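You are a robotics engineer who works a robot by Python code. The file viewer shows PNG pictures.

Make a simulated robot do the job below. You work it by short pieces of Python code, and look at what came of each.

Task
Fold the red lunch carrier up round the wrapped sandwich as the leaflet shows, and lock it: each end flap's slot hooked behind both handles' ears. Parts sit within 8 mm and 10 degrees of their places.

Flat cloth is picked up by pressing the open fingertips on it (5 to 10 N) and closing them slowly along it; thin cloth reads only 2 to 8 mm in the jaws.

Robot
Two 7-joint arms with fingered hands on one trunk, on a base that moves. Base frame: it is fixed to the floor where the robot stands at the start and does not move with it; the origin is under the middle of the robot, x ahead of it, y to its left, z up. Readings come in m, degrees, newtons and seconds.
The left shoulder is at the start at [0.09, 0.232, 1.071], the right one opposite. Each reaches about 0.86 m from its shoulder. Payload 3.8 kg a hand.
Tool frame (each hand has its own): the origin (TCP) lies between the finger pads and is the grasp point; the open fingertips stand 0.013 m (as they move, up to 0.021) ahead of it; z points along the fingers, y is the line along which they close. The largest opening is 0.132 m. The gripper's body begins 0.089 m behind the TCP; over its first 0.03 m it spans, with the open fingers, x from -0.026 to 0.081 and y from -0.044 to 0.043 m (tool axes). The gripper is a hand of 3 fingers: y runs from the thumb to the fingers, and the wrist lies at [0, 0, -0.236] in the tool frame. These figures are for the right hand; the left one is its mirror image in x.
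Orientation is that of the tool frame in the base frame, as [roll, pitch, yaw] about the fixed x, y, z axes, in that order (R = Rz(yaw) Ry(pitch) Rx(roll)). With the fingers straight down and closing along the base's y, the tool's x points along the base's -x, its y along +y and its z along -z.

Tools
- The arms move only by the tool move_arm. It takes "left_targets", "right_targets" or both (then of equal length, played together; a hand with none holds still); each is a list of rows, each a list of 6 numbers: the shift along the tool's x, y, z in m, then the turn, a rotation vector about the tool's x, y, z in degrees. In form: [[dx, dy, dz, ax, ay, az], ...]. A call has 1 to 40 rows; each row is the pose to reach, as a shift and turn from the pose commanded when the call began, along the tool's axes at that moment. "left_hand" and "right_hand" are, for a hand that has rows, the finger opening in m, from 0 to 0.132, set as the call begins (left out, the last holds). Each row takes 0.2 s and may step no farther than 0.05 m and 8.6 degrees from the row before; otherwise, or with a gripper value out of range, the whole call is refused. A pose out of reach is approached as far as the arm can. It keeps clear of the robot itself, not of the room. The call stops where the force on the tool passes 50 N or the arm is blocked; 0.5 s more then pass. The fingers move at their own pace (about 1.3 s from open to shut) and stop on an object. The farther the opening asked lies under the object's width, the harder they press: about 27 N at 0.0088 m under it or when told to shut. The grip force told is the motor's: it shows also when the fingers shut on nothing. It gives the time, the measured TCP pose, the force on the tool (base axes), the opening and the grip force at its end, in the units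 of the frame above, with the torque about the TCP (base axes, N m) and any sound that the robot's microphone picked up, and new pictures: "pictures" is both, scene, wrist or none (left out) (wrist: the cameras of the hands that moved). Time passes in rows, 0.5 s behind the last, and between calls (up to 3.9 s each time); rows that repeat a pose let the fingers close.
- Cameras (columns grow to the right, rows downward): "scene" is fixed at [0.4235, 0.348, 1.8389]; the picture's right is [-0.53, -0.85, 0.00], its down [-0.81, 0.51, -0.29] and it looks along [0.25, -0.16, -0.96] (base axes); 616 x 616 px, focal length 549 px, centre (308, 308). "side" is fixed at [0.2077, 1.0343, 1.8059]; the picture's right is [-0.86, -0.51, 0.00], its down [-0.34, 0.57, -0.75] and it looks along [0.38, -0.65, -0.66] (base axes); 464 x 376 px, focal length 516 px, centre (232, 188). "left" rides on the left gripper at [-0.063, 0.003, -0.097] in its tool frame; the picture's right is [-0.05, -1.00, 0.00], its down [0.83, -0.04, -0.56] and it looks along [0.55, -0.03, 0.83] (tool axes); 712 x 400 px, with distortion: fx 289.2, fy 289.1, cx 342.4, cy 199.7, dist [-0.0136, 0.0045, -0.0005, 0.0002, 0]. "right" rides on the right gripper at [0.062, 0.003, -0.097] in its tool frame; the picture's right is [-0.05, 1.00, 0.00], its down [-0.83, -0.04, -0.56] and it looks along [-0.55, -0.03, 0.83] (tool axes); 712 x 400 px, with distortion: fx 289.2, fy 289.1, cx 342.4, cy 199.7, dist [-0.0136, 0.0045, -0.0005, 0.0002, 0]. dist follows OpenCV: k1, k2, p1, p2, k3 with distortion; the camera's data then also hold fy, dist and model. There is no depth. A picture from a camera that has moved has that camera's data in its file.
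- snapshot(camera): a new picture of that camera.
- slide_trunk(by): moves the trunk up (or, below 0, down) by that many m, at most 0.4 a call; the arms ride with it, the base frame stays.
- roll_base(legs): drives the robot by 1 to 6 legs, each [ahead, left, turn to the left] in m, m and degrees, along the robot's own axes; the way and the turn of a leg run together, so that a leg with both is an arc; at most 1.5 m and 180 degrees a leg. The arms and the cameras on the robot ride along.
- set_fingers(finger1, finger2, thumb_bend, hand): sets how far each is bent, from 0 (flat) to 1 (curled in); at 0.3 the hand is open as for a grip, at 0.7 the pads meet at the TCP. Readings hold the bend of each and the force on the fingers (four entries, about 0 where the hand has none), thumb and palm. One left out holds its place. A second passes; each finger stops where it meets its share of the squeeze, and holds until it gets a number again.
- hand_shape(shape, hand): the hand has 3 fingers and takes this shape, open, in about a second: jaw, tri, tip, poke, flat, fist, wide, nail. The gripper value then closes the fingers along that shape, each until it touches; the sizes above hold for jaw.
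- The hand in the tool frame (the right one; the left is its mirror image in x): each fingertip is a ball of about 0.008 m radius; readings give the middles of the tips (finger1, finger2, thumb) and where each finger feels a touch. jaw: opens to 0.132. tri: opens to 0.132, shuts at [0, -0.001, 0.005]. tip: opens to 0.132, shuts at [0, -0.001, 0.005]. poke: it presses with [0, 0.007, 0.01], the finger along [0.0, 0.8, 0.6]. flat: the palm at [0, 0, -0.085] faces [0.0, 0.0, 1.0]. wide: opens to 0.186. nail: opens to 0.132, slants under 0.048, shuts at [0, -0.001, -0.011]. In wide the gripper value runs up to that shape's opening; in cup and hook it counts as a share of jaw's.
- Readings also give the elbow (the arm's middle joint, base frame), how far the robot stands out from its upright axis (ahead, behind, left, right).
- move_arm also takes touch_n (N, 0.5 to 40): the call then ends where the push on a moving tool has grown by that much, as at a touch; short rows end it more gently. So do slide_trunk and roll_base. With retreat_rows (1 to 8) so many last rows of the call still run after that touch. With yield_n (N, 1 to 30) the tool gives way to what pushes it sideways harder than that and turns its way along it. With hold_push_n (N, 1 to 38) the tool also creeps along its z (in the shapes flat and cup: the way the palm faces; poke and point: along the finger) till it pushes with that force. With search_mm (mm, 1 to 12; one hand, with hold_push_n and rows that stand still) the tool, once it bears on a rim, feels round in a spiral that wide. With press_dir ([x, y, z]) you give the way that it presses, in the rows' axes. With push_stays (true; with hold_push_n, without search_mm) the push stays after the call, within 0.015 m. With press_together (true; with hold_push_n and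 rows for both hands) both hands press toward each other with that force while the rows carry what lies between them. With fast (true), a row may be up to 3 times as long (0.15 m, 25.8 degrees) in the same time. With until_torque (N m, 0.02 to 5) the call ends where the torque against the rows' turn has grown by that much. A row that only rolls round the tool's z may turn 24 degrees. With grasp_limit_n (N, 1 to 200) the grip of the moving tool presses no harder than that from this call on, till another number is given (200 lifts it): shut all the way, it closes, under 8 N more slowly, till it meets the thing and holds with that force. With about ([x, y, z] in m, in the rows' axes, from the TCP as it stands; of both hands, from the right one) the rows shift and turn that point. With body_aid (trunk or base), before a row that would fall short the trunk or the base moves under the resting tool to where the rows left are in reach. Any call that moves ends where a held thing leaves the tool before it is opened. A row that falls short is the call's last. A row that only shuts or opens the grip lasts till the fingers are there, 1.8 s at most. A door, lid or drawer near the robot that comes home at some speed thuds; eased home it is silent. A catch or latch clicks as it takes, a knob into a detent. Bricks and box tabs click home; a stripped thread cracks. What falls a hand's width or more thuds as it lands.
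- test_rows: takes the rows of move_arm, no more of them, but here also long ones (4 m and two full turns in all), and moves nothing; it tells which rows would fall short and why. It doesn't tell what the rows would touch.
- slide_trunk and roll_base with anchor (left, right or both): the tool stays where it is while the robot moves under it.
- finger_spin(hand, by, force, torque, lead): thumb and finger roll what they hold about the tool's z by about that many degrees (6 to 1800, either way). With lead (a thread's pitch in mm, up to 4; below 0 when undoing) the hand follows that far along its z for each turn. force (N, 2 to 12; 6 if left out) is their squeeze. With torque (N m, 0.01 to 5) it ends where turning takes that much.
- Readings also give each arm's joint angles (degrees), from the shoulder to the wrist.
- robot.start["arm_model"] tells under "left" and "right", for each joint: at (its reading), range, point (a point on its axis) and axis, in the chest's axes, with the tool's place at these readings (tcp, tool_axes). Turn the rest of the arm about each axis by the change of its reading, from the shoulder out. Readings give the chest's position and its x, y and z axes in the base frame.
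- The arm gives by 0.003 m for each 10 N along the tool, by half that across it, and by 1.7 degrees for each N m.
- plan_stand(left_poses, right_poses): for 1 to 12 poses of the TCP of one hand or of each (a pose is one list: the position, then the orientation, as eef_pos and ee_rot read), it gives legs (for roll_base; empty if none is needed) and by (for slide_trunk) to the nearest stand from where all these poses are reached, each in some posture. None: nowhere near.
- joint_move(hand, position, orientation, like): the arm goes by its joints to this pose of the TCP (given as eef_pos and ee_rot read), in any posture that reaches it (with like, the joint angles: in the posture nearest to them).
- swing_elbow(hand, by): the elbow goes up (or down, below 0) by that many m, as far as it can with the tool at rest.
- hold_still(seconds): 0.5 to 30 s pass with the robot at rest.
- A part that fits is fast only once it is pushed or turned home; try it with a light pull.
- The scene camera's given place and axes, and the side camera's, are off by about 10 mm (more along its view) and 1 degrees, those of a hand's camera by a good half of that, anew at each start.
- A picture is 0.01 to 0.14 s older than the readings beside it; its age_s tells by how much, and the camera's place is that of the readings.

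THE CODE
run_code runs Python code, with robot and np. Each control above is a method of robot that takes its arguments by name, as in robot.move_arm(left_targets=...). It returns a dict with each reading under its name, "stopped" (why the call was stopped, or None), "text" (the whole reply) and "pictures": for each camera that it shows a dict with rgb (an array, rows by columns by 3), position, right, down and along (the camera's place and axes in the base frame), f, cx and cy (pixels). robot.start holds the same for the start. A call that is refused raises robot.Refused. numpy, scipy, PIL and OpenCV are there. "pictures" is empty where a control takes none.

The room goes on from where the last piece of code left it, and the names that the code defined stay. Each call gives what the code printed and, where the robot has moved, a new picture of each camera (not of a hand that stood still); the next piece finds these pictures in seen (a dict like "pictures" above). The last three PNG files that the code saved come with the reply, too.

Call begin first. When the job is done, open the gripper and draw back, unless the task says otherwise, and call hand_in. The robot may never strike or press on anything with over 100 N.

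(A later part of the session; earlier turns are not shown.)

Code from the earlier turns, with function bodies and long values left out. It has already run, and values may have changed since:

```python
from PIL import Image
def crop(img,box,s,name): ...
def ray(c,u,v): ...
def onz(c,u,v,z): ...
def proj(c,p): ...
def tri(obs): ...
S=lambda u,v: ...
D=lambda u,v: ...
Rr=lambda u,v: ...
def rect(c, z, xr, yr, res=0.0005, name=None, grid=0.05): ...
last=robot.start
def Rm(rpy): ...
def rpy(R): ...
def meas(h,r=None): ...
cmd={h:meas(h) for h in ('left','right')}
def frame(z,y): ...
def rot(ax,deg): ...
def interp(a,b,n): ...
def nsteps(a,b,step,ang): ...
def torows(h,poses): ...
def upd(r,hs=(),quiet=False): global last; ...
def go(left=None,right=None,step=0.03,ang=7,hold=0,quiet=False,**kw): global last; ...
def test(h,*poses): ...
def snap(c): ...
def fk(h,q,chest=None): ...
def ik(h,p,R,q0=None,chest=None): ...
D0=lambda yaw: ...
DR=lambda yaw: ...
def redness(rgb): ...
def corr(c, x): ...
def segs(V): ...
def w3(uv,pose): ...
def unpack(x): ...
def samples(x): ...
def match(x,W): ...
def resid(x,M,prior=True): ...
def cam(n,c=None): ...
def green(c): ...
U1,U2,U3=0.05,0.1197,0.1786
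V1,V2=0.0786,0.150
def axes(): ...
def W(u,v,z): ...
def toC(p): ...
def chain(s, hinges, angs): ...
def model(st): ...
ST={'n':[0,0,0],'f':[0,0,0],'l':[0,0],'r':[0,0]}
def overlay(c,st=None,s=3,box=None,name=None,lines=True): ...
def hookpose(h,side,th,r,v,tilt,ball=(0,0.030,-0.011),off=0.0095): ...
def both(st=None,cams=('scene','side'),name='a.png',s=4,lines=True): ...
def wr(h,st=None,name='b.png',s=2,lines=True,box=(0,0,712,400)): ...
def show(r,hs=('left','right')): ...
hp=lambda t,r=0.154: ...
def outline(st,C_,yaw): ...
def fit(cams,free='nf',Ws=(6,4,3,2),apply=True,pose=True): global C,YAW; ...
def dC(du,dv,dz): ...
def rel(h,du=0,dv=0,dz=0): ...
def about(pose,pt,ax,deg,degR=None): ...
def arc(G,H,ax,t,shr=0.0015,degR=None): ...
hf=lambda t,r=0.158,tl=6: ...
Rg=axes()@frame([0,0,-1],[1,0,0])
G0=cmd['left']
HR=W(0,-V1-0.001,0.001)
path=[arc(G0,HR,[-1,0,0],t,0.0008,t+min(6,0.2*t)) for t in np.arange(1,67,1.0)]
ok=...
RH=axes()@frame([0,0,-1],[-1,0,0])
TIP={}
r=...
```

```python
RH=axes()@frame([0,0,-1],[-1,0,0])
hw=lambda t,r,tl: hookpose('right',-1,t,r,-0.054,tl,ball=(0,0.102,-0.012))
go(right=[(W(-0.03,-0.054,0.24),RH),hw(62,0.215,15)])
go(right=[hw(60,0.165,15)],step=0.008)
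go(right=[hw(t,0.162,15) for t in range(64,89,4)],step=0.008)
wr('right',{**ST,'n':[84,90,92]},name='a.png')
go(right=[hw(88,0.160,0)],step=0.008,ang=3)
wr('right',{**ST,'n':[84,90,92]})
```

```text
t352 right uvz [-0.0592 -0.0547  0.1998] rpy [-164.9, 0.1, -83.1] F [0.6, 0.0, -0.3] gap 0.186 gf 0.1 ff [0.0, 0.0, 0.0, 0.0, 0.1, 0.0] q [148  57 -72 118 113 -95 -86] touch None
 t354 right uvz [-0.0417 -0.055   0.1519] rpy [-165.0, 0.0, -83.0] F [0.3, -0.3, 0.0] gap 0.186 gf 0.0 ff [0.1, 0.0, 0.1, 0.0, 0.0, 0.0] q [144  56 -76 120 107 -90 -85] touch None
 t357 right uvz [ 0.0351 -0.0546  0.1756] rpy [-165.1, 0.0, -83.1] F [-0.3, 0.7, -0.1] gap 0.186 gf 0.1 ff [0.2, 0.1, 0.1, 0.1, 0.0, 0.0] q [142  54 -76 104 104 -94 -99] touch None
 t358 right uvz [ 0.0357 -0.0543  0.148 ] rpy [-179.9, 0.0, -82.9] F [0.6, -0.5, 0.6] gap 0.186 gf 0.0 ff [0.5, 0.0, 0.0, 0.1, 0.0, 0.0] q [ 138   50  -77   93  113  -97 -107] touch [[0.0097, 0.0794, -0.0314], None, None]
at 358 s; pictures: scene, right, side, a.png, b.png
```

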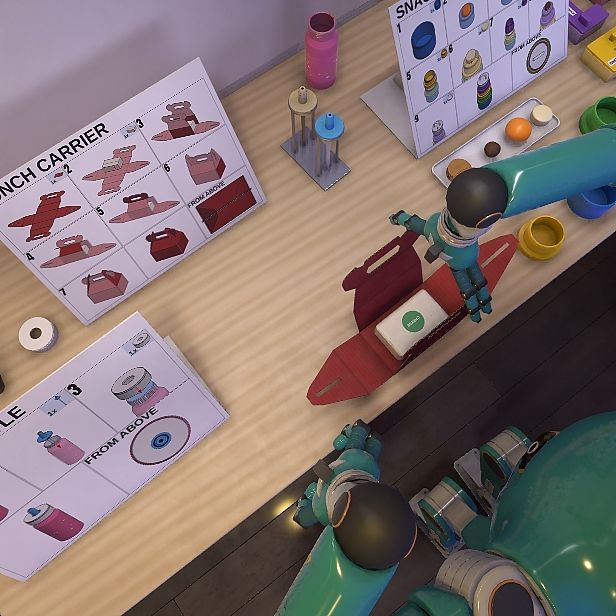

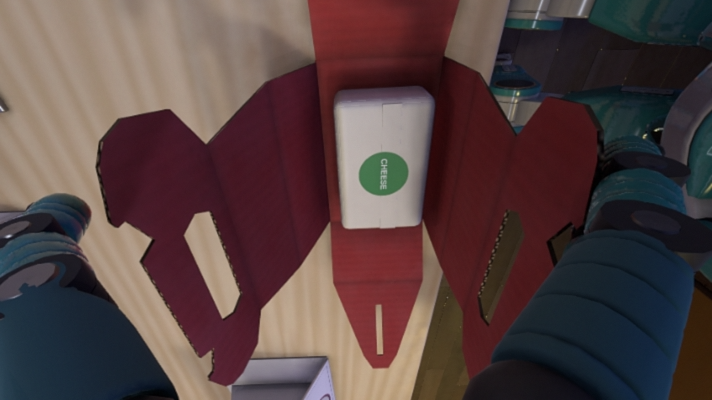

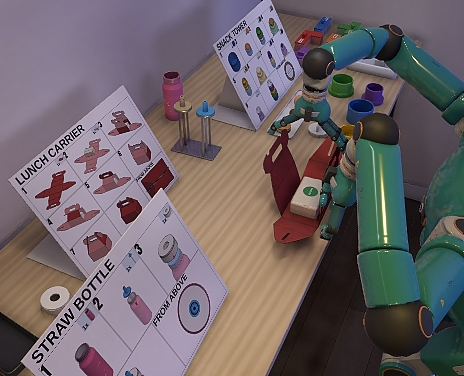

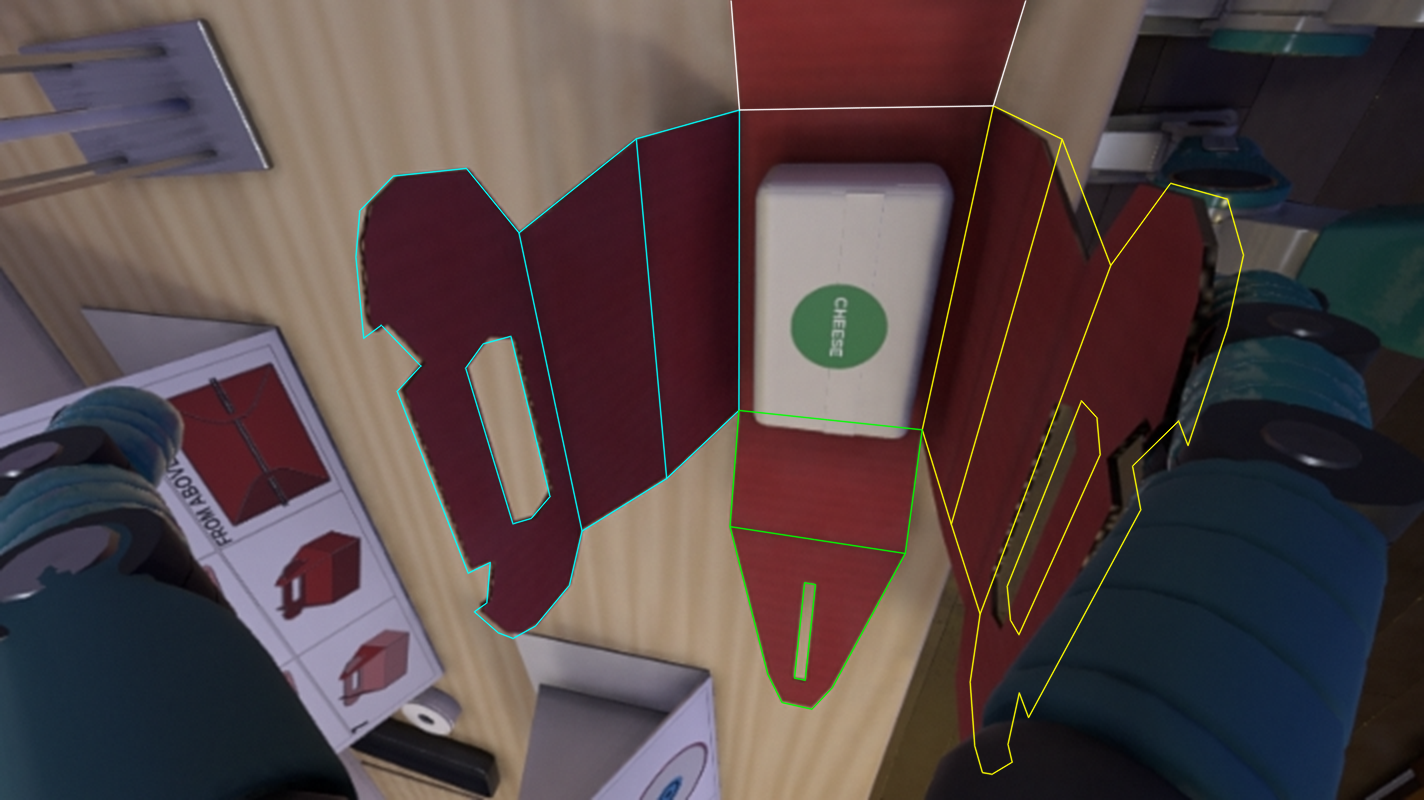

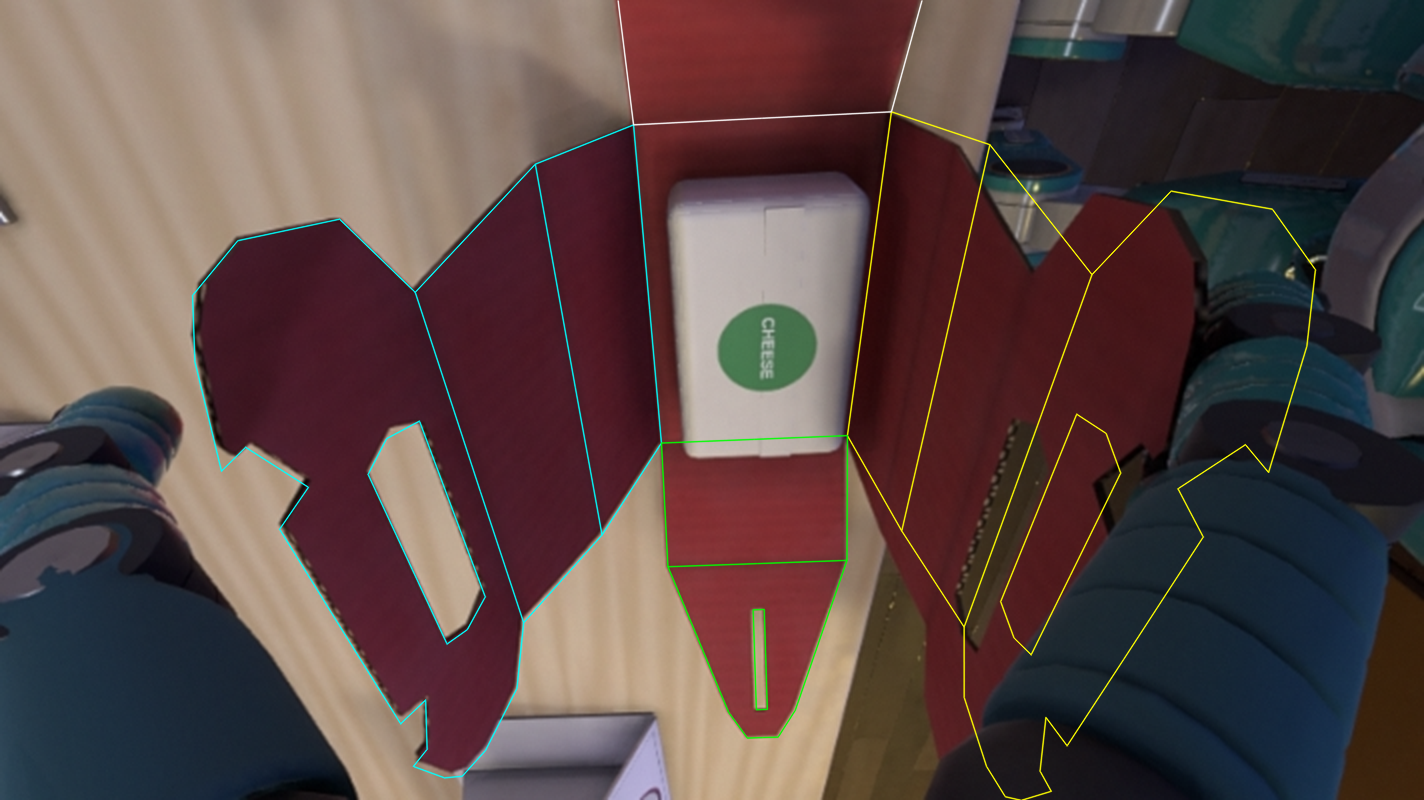

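```python
go(right=(W(0.02,-0.054,0.148),RH),right_hand=0.16,step=0.005,hold=2)
go(right=(W(0.0,-0.054,0.150),RH),right_hand=0.132,step=0.005,hold=2)
go(right=(W(0.0,-0.054,0.151),RH),right_hand=0.10,step=0.005,hold=3)
print(last['right_fingertips'])
ST['n']=[85,92,94];ST['f']=[86,92,94]
fit([cam('scene'),cam('side'),cam('right')],'nf',Ws=(6,4,3,2))
wr('right')
```

```text
t360 right uvz [ 0.018  -0.0539  0.149 ] rpy [-179.4, 0.1, -83.0] F [0.6, 0.9, 2.9] gap 0.165 gf 4.6 ff [0.2, 0.1, 0.0, 0.0, 2.3, 0.0] q [ 138   52  -76   97  113  -96 -104] touch [None, None, [0.0021, -0.0724, -0.0282]]
 t362 right uvz [-0.0024 -0.0544  0.1487] rpy [-179.8, 0.1, -82.9] F [0.4, 0.4, 1.3] gap 0.1281 gf 6.8 ff [0.1, 0.2, 0.1, 0.0, 0.2, 0.0] q [ 139   53  -76  101  115  -96 -101] touch [None, None, [0.0013, -0.0529, -0.0321]]
 t363 right uvz [-0.0022 -0.0558  0.151 ] rpy [-179.8, 0.1, -82.9] F [0.0, 0.7, -0.2] gap 0.0933 gf 7.4 ff [0.0, 0.3, 0.1, 0.1, 0.3, 0.0] q [ 139   53  -76  101  115  -96 -101] touch [None, None, [-0.0002, -0.0377, 0.0073]]
[[0.012, 0.0511, 0.0069], [-0.0124, 0.0489, 0.0071], [0.0001, -0.0472, 0.0058]]
fit [0.5553 0.0624 0.84  ] 6.99 {'n': array([86.8, 87.8, 87.2]), 'f': array([ 94.9,  77.7, 118.4]), 'l': array([24.2, 28.5]), 'r': array([24.4, 29.5])} [(315, 0.2), (234, 0.26), (268, 0.15)]
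at 363 s; pictures: scene, right, side, b.png
```

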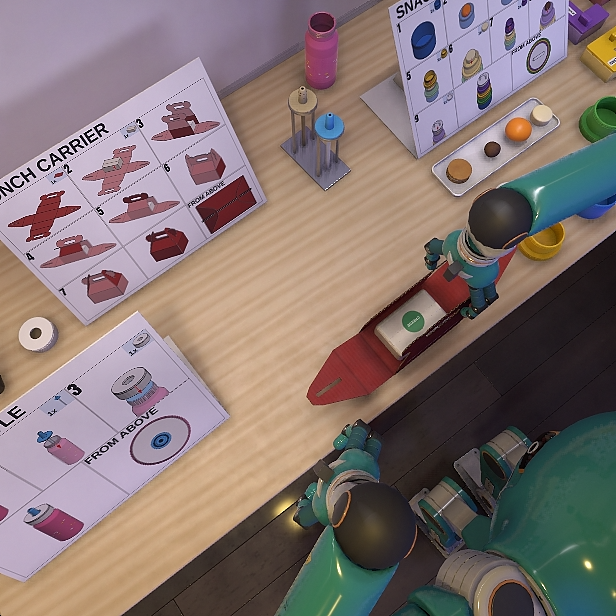

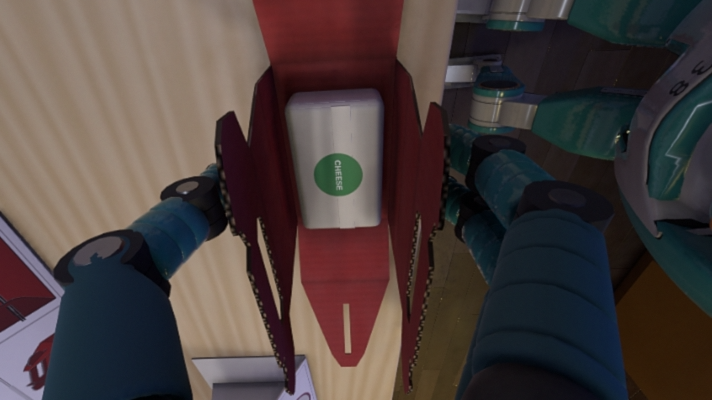

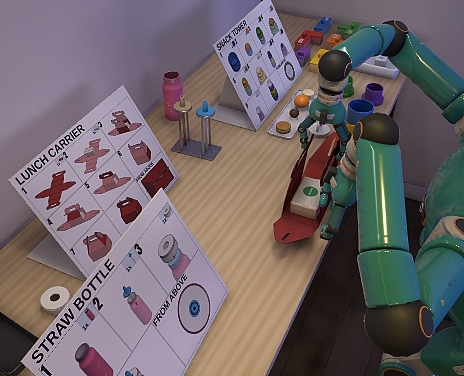

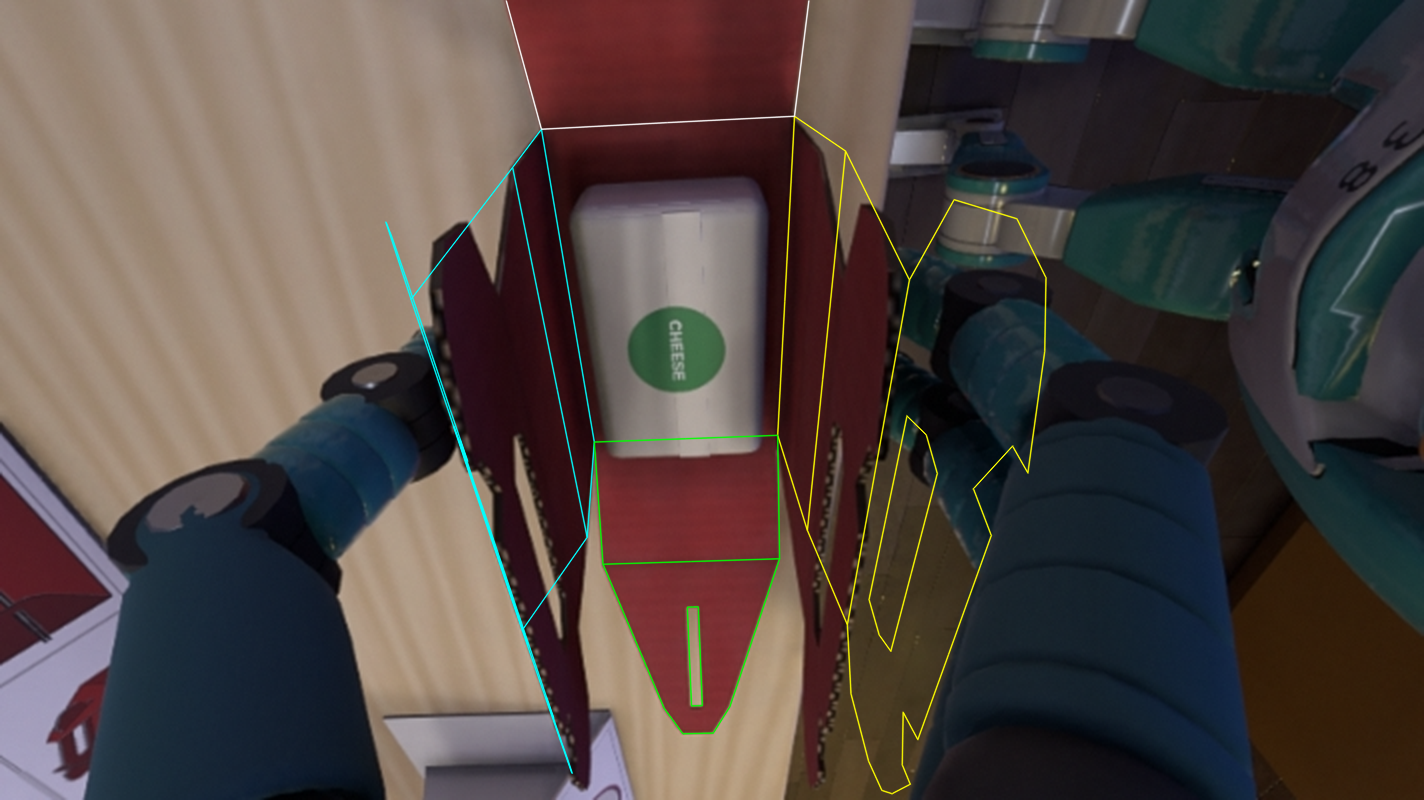

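```python
ims=[]
for g,z in ((0.065,0.150),(0.04,0.147)):
    r=go(right=(W(0.001,-0.054,z),RH),right_hand=g,step=0.003,hold=3); print(r['right_fingertips'])
    ims.append(snap('right')['rgb'])
crop(np.vstack(ims),(150,0,560,800),2,'a.png')
```

```text
t364 right uvz [-0.0007 -0.0538  0.1491] rpy [-179.8, 0.1, -82.9] F [-0.5, -0.4, -0.2] gap 0.0445 gf 1.8 ff [0.1, 0.4, 0.1, 0.0, 0.4, 0.1] q [ 139   53  -76  101  115  -96 -101] touch [None, [-0.0105, 0.0217, 0.0072], [-0.0001, -0.021, 0.0056]]
[[0.0118, 0.0302, 0.0049], [-0.0118, 0.0286, 0.005], [0.0004, -0.0295, 0.0035]]
 t366 right uvz [ 0.0004 -0.0527  0.1459] rpy [-179.8, 0.1, -82.9] F [0.0, 0.4, 1.0] gap 0.0316 gf 1.3 ff [0.1, 0.3, 0.0, 0.0, 0.3, 0.0] q [ 139   52  -77  101  114  -96 -100] touch [None, None, [-0.0001, -0.0154, 0.0065]]
[[0.0128, 0.0234, 0.0042], [-0.0119, 0.0233, 0.0051], [0.0004, -0.0232, 0.0031]]
at 366 s; pictures: scene, right, side, a.png
```

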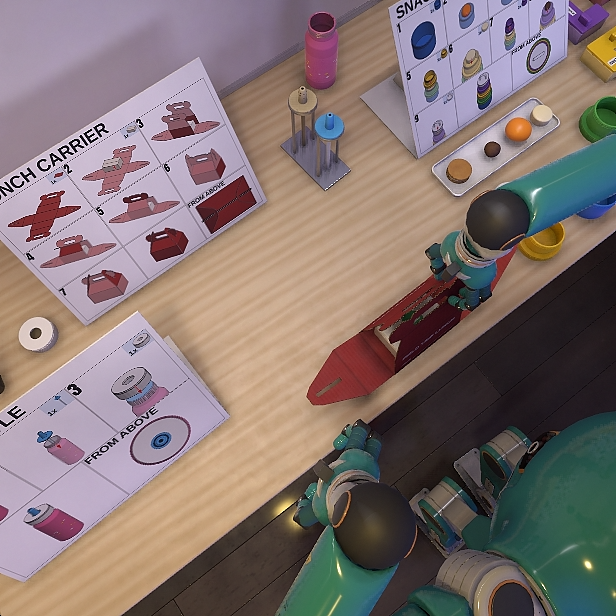

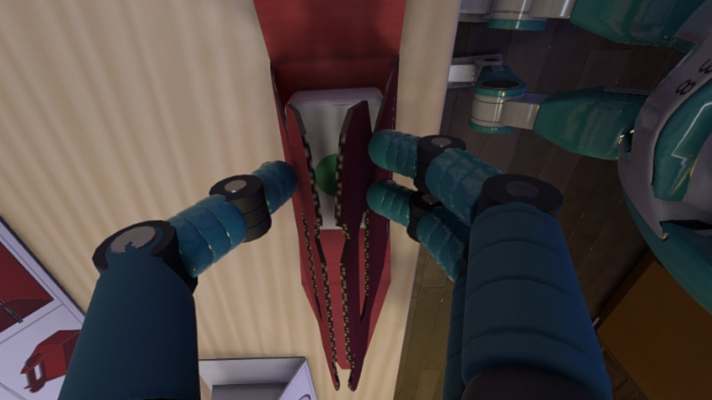

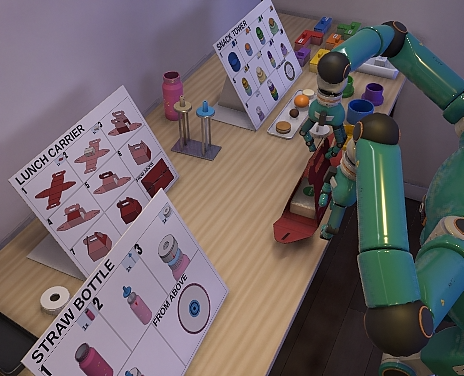

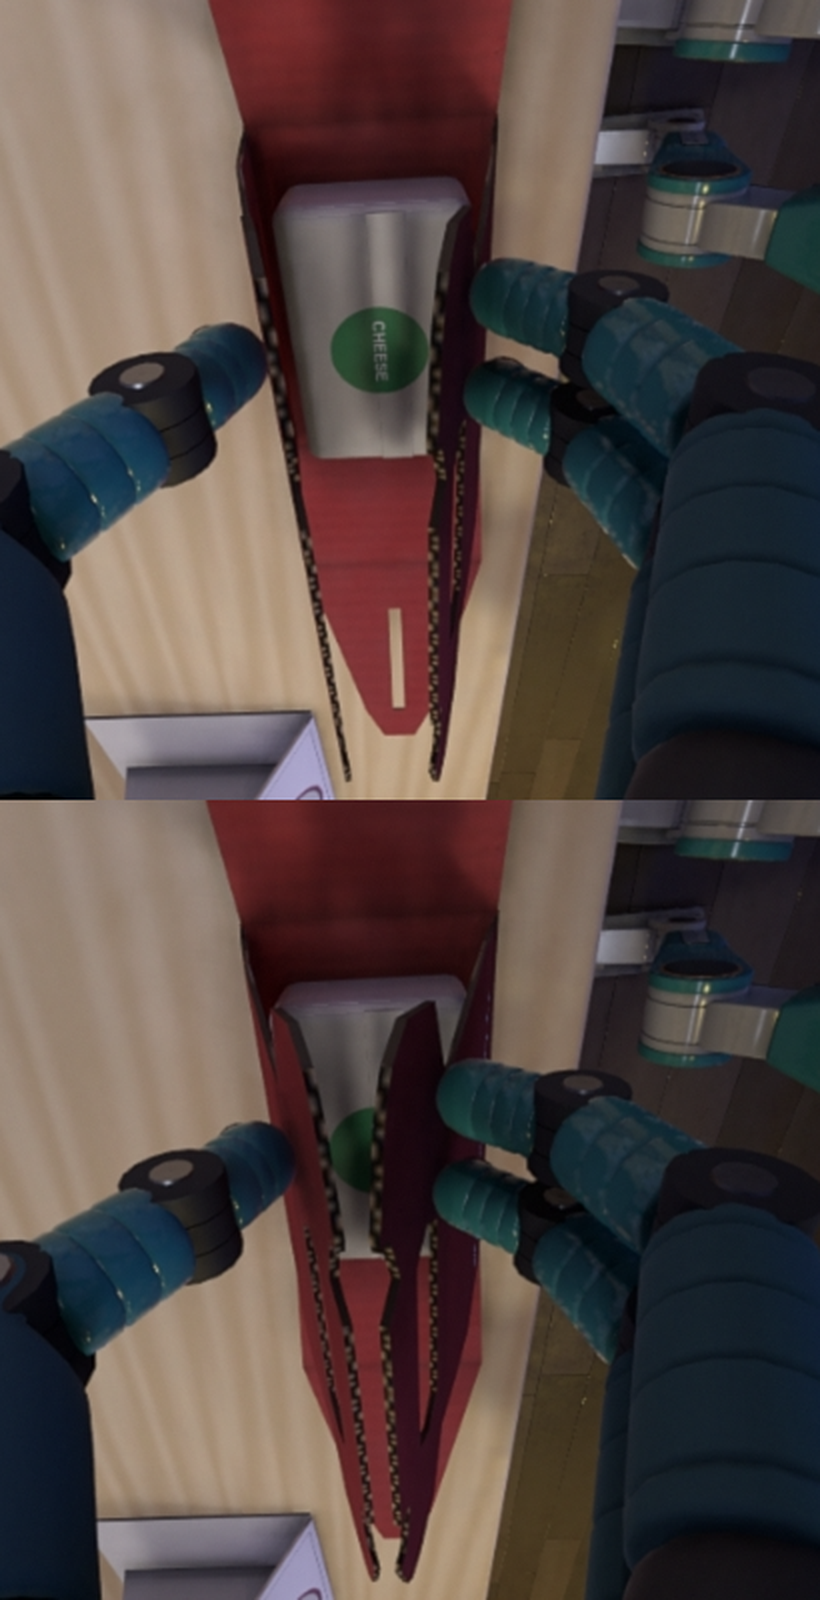

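```python
ims=[]
for g,z in ((0.02,0.142),(0.0,0.135)):
    r=go(right=(W(0.001,-0.054,z),RH),right_hand=g,step=0.003,hold=3); print(r['right_fingertips'])
    ims.append(snap('right')['rgb'])
crop(np.vstack(ims),(150,0,560,800),2,'a.png')
def gable(zh,uh=0.001):
    L1,L2=U2-U1,U3-U2; dx=U1-uh; dz=zh-0.001; d=np.hypot(dx,dz); a=90+np.degrees(np.arctan2(dx,dz))
    return [a-np.degrees(np.arccos((L1**2+d*d-L2**2)/(2*L1*d))),a+np.degrees(np.arccos((L2**2+d*d-L1**2)/(2*L2*d))),90]
for zh in (0.114,0.108,0.1035,0.10,0.095,0.09): print(zh,np.round(gable(zh),1))
ST['n']=gable(0.113);ST['f']=gable(0.113)
both()
```

```text
t367 right uvz [-0.0011 -0.0535  0.1406] rpy [-179.8, 0.1, -82.9] F [0.3, 0.6, 1.4] gap 0.0209 gf 4.3 ff [1.1, 2.4, 0.0, 0.0, 3.1, 0.1] q [ 138   53  -77  102  114  -95 -100] touch [[0.0117, 0.0101, 0.0044], [-0.0107, 0.0104, 0.0055], [0.0001, -0.0093, 0.0046]]
[[0.0124, 0.017, 0.0039], [-0.0117, 0.0165, 0.0043], [-0.0001, -0.0159, 0.0032]]
 t369 right uvz [ 0.0003 -0.054   0.1359] rpy [-179.7, 0.1, -82.9] F [-0.8, -0.5, 2.4] gap 0.0102 gf 11.6 ff [2.9, 3.9, 0.0, 0.0, 5.6, 0.1] q [ 138   52  -77  102  113  -94 -100] touch [[0.0131, 0.0036, 0.0023], [-0.0104, 0.0028, 0.0025], [0.0005, -0.0014, 0.0021]]
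[[0.0122, 0.0099, 0.0025], [-0.0116, 0.0089, 0.0036], [-0.0001, -0.0078, 0.0021]]
0.114 [ 98.1 131.7  90. ]
0.108 [ 92.9 140.6  90. ]
0.1035 [ 90.1 146.2  90. ]
0.1 [ 88.3 150.1  90. ]
0.095 [ 86.2 155.5  90. ]
0.09 [ 84.6 160.6  90. ]
at 369 s; pictures: scene, right, side, a.png
```

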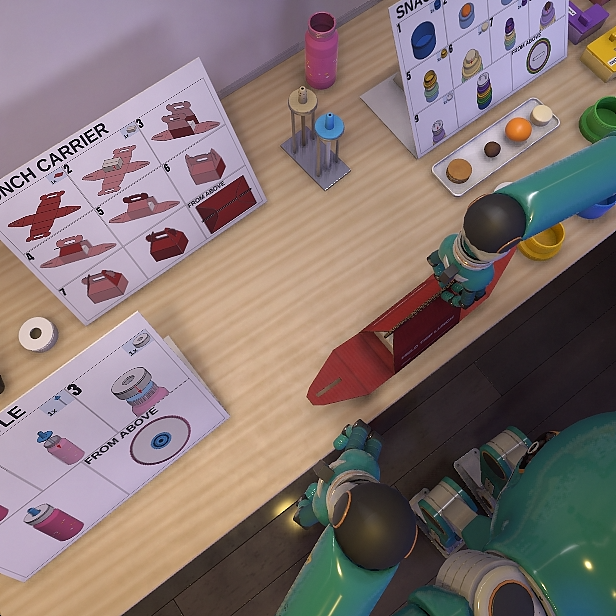

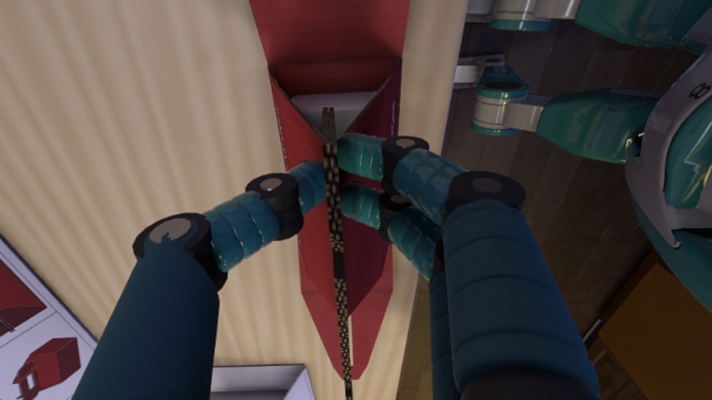

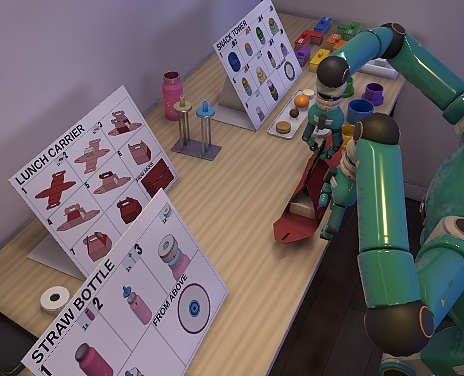

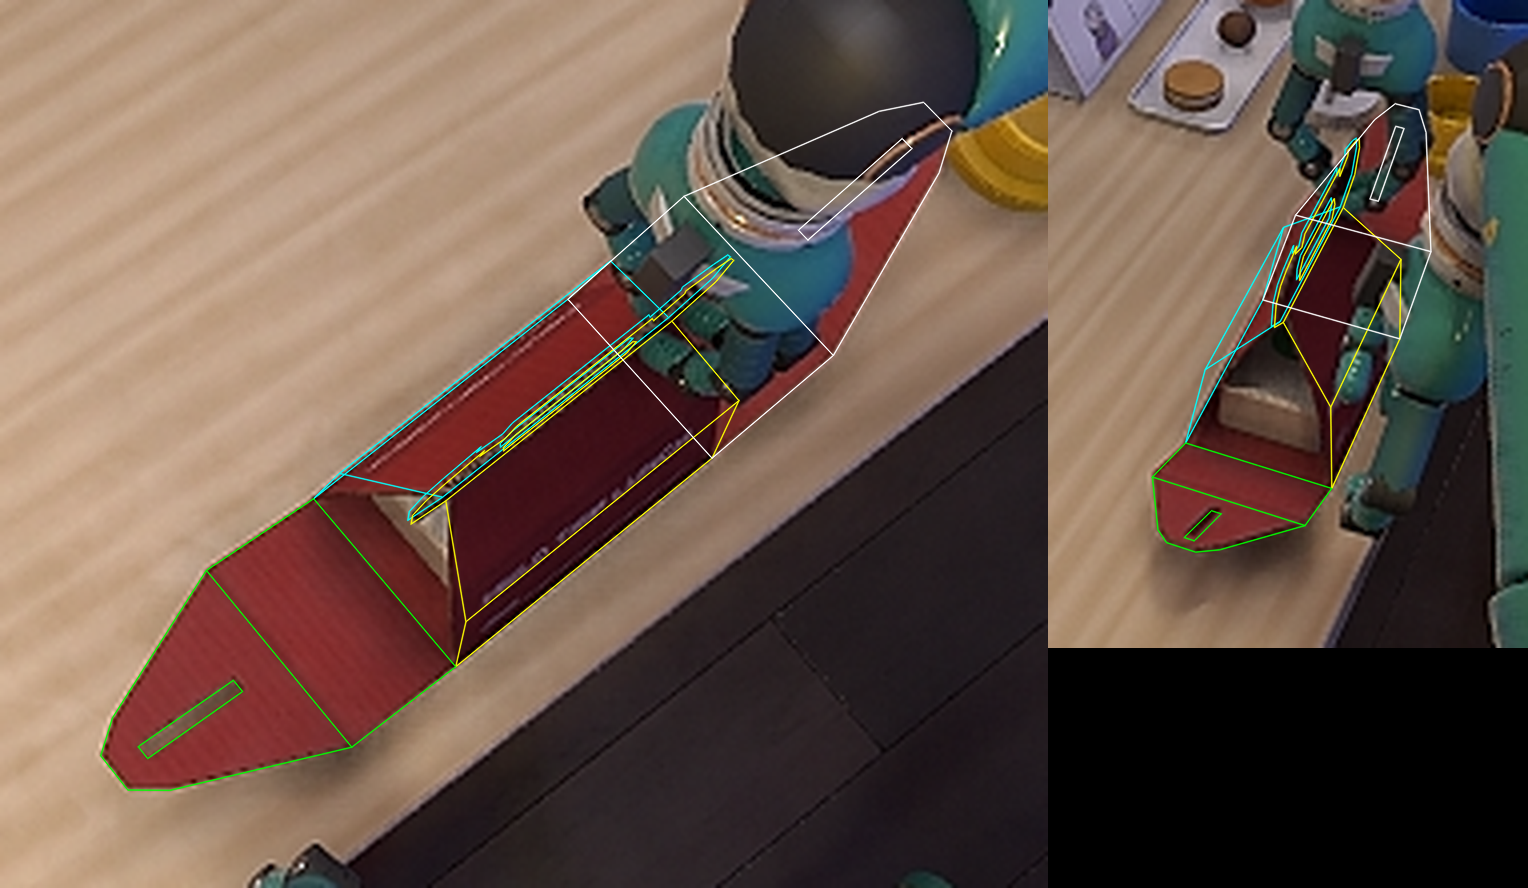

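```python
r=go(right=(W(0.001,-0.054,0.123),RH),right_hand=0.0,grasp_limit_n=22,step=0.002,hold=3); print(r['right_fingertips'])
upd(robot.hand_shape(shape='jaw',hand='left'),quiet=True)
def RP(side,pitch,ysign=1):
    k=np.radians(pitch); return axes()@frame([0,-side*np.cos(k),-np.sin(k)],[ysign,0,0])
obs=(W(0,0.15,0.17),RP(1,62,-1))
test('left',(W(-0.04,0.24,0.22),D0(-30)),obs)
go(left=[(W(-0.04,0.24,0.22),D0(-30)),obs])
ST['n']=gable(0.103);ST['f']=gable(0.103)
wr('left');wr('right',name='a.png')
```

```text
off by right 0.0095 0.7
 t371 right uvz [ 0.0007 -0.0553  0.1324] rpy [-179.4, 0.3, -82.8] F [-0.7, -1.0, 21.5] gap 0.0078 gf 22.1 ff [9.4, 10.7, 0.1, 0.1, 21.4, 0.1] q [ 137   53  -77  103  113  -94 -100] touch [[0.0118, 0.0025, 0.0025], [-0.0109, 0.0026, 0.0032], [0.0, -0.0013, 0.0024]]
[[0.0123, 0.0086, 0.0031], [-0.0115, 0.0083, 0.0034], [-0.0001, -0.0072, 0.0009]]
every row is in reach
left fingertips at the last pose, as now bent (base frame): [[0.464, 0.211, 0.999], [0.467, 0.19, 1.011], [0.61, 0.219, 1.006]]
 t376 left uvz [-0.0018  0.1516  0.1691] rpy [-179.7, -28.2, -82.9] F [-0.1, -0.4, -0.1] gap 0.1314 gf 0.1 ff [0.0, 0.0, 0.1, 0.0, 0.0, 0.0] q [ 109   88  -49  114  124  -84 -119] touch None
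at 376 s; pictures: scene, right, left, side, b.png, a.png
```

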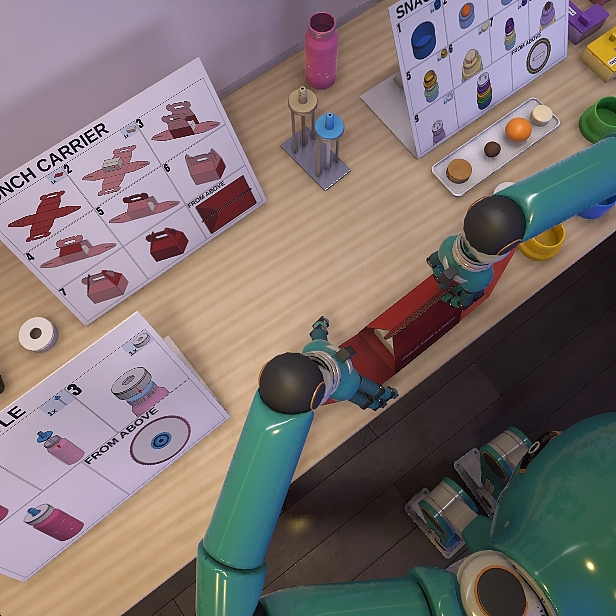

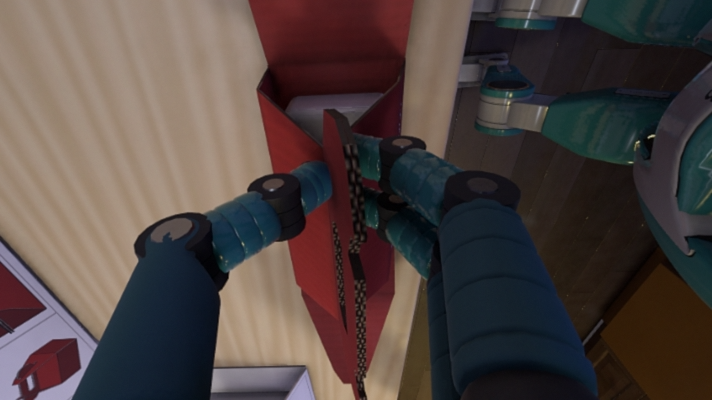

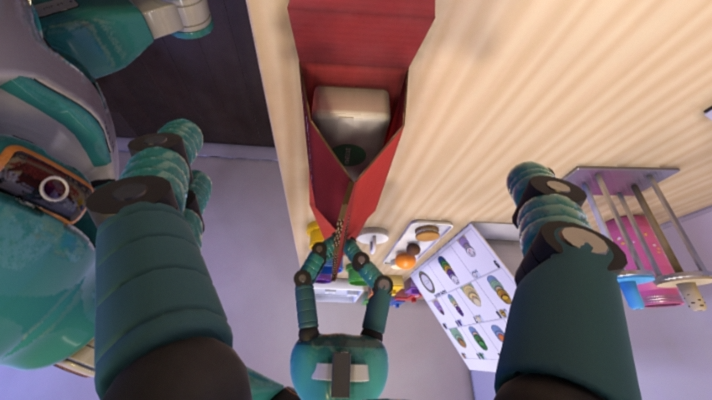

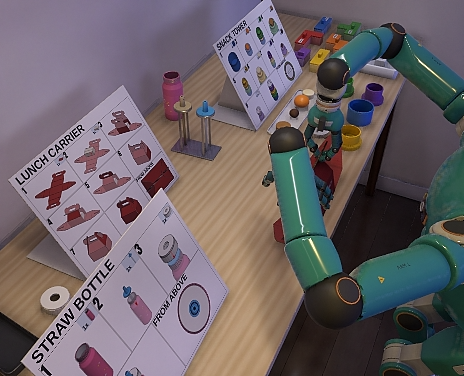

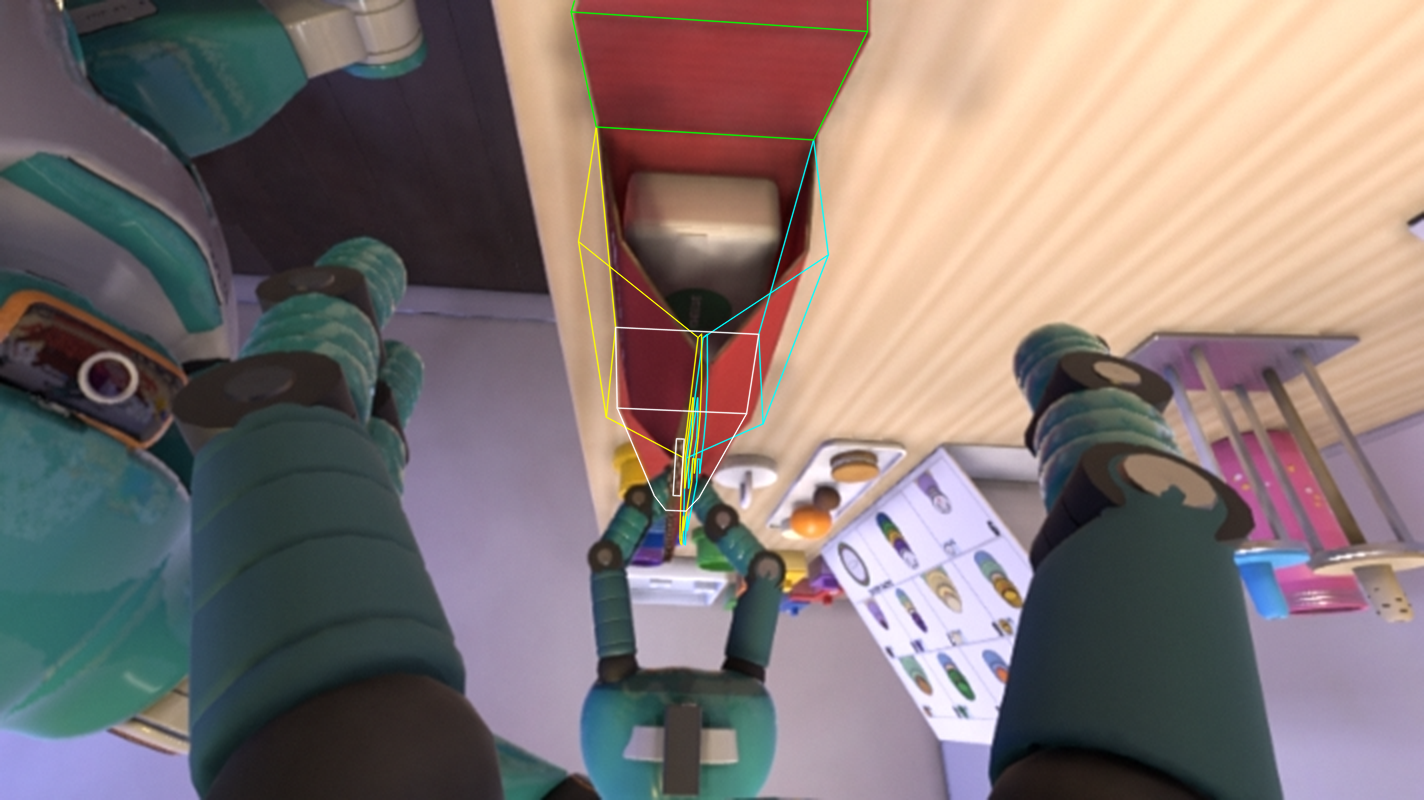

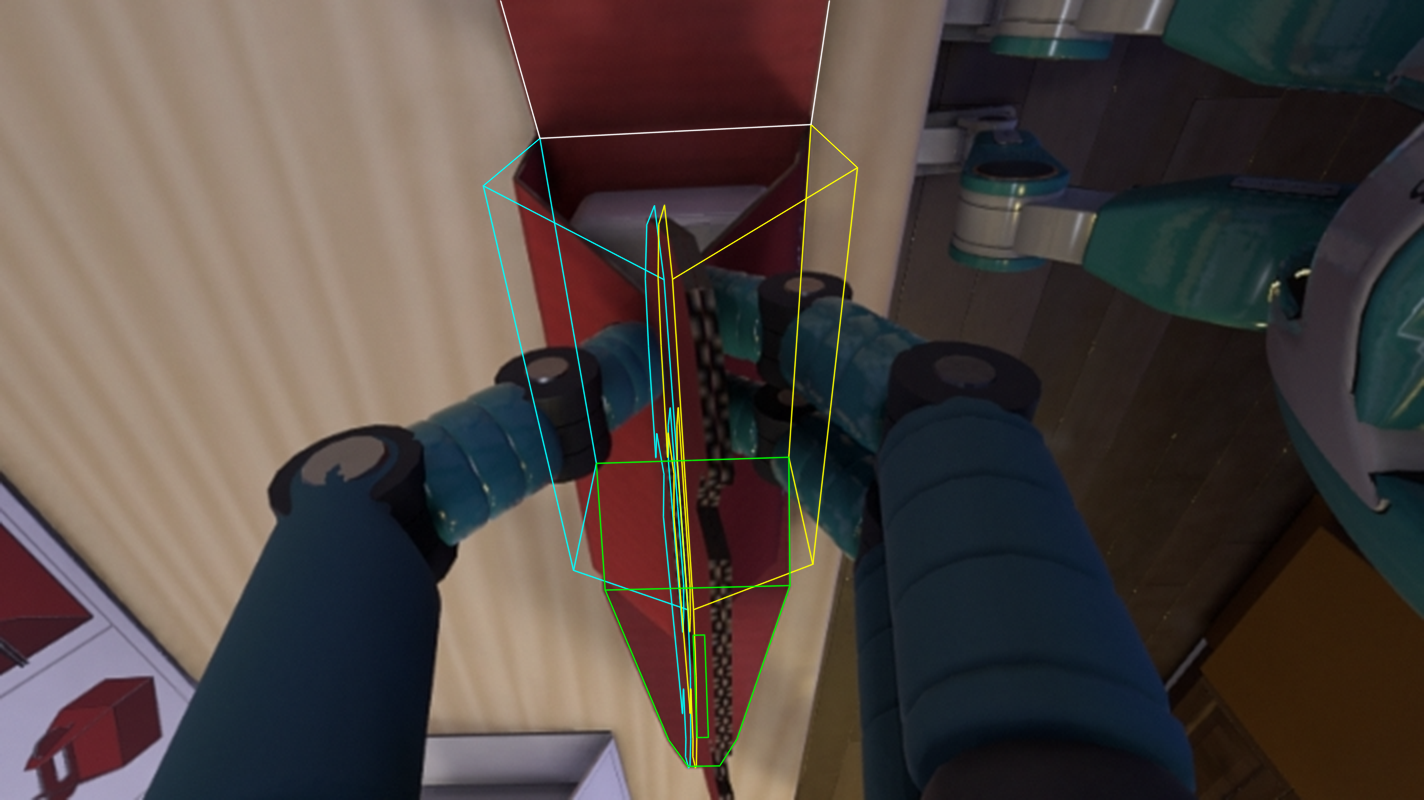

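```python
cL=cam('left');cR=cam('right')
def onv(c,px,py,v):
    o,d=ray(c,px,py);o=toC(o);d=axes().T@d;return o+d*(v-o[1])/d[1]
def onu(c,px,py,u):
    o,d=ray(c,px,py);o=toC(o);d=axes().T@d;return o+d*(u-o[0])/d[0]
cmd['right']=(W(0.001,-0.054,0.123),RH)
go(right=(W(0.001,-0.054,0.134),RH),step=0.003,hold=3)
cL2=cam('left');cR2=cam('right')
a=overlay(cL,s=5,box=(280,40,430,300),lines=False);b=overlay(cL2,s=5,box=(280,40,430,300),lines=False)
Image.fromarray(np.hstack([a,b])).save('a.png')
a=overlay(cR,s=4,box=(240,40,430,300),lines=False);b=overlay(cR2,s=4,box=(240,40,430,300),lines=False)
Image.fromarray(np.hstack([a,b])).save('b.png')
```

```text
t378 right uvz [-0.0005 -0.054   0.1341] rpy [-179.7, 0.1, -82.9] F [0.2, 1.7, 3.2] gap 0.0064 gf 21.7 ff [7.3, 8.7, 0.1, 0.0, 16.7, 0.0] q [ 137   53  -77  103  113  -94 -100] touch [[0.0123, 0.0032, 0.0028], [-0.0097, 0.0028, 0.0035], [0.0001, -0.0014, 0.0026]]
at 378 s; pictures: scene, right, side, a.png, b.png
```

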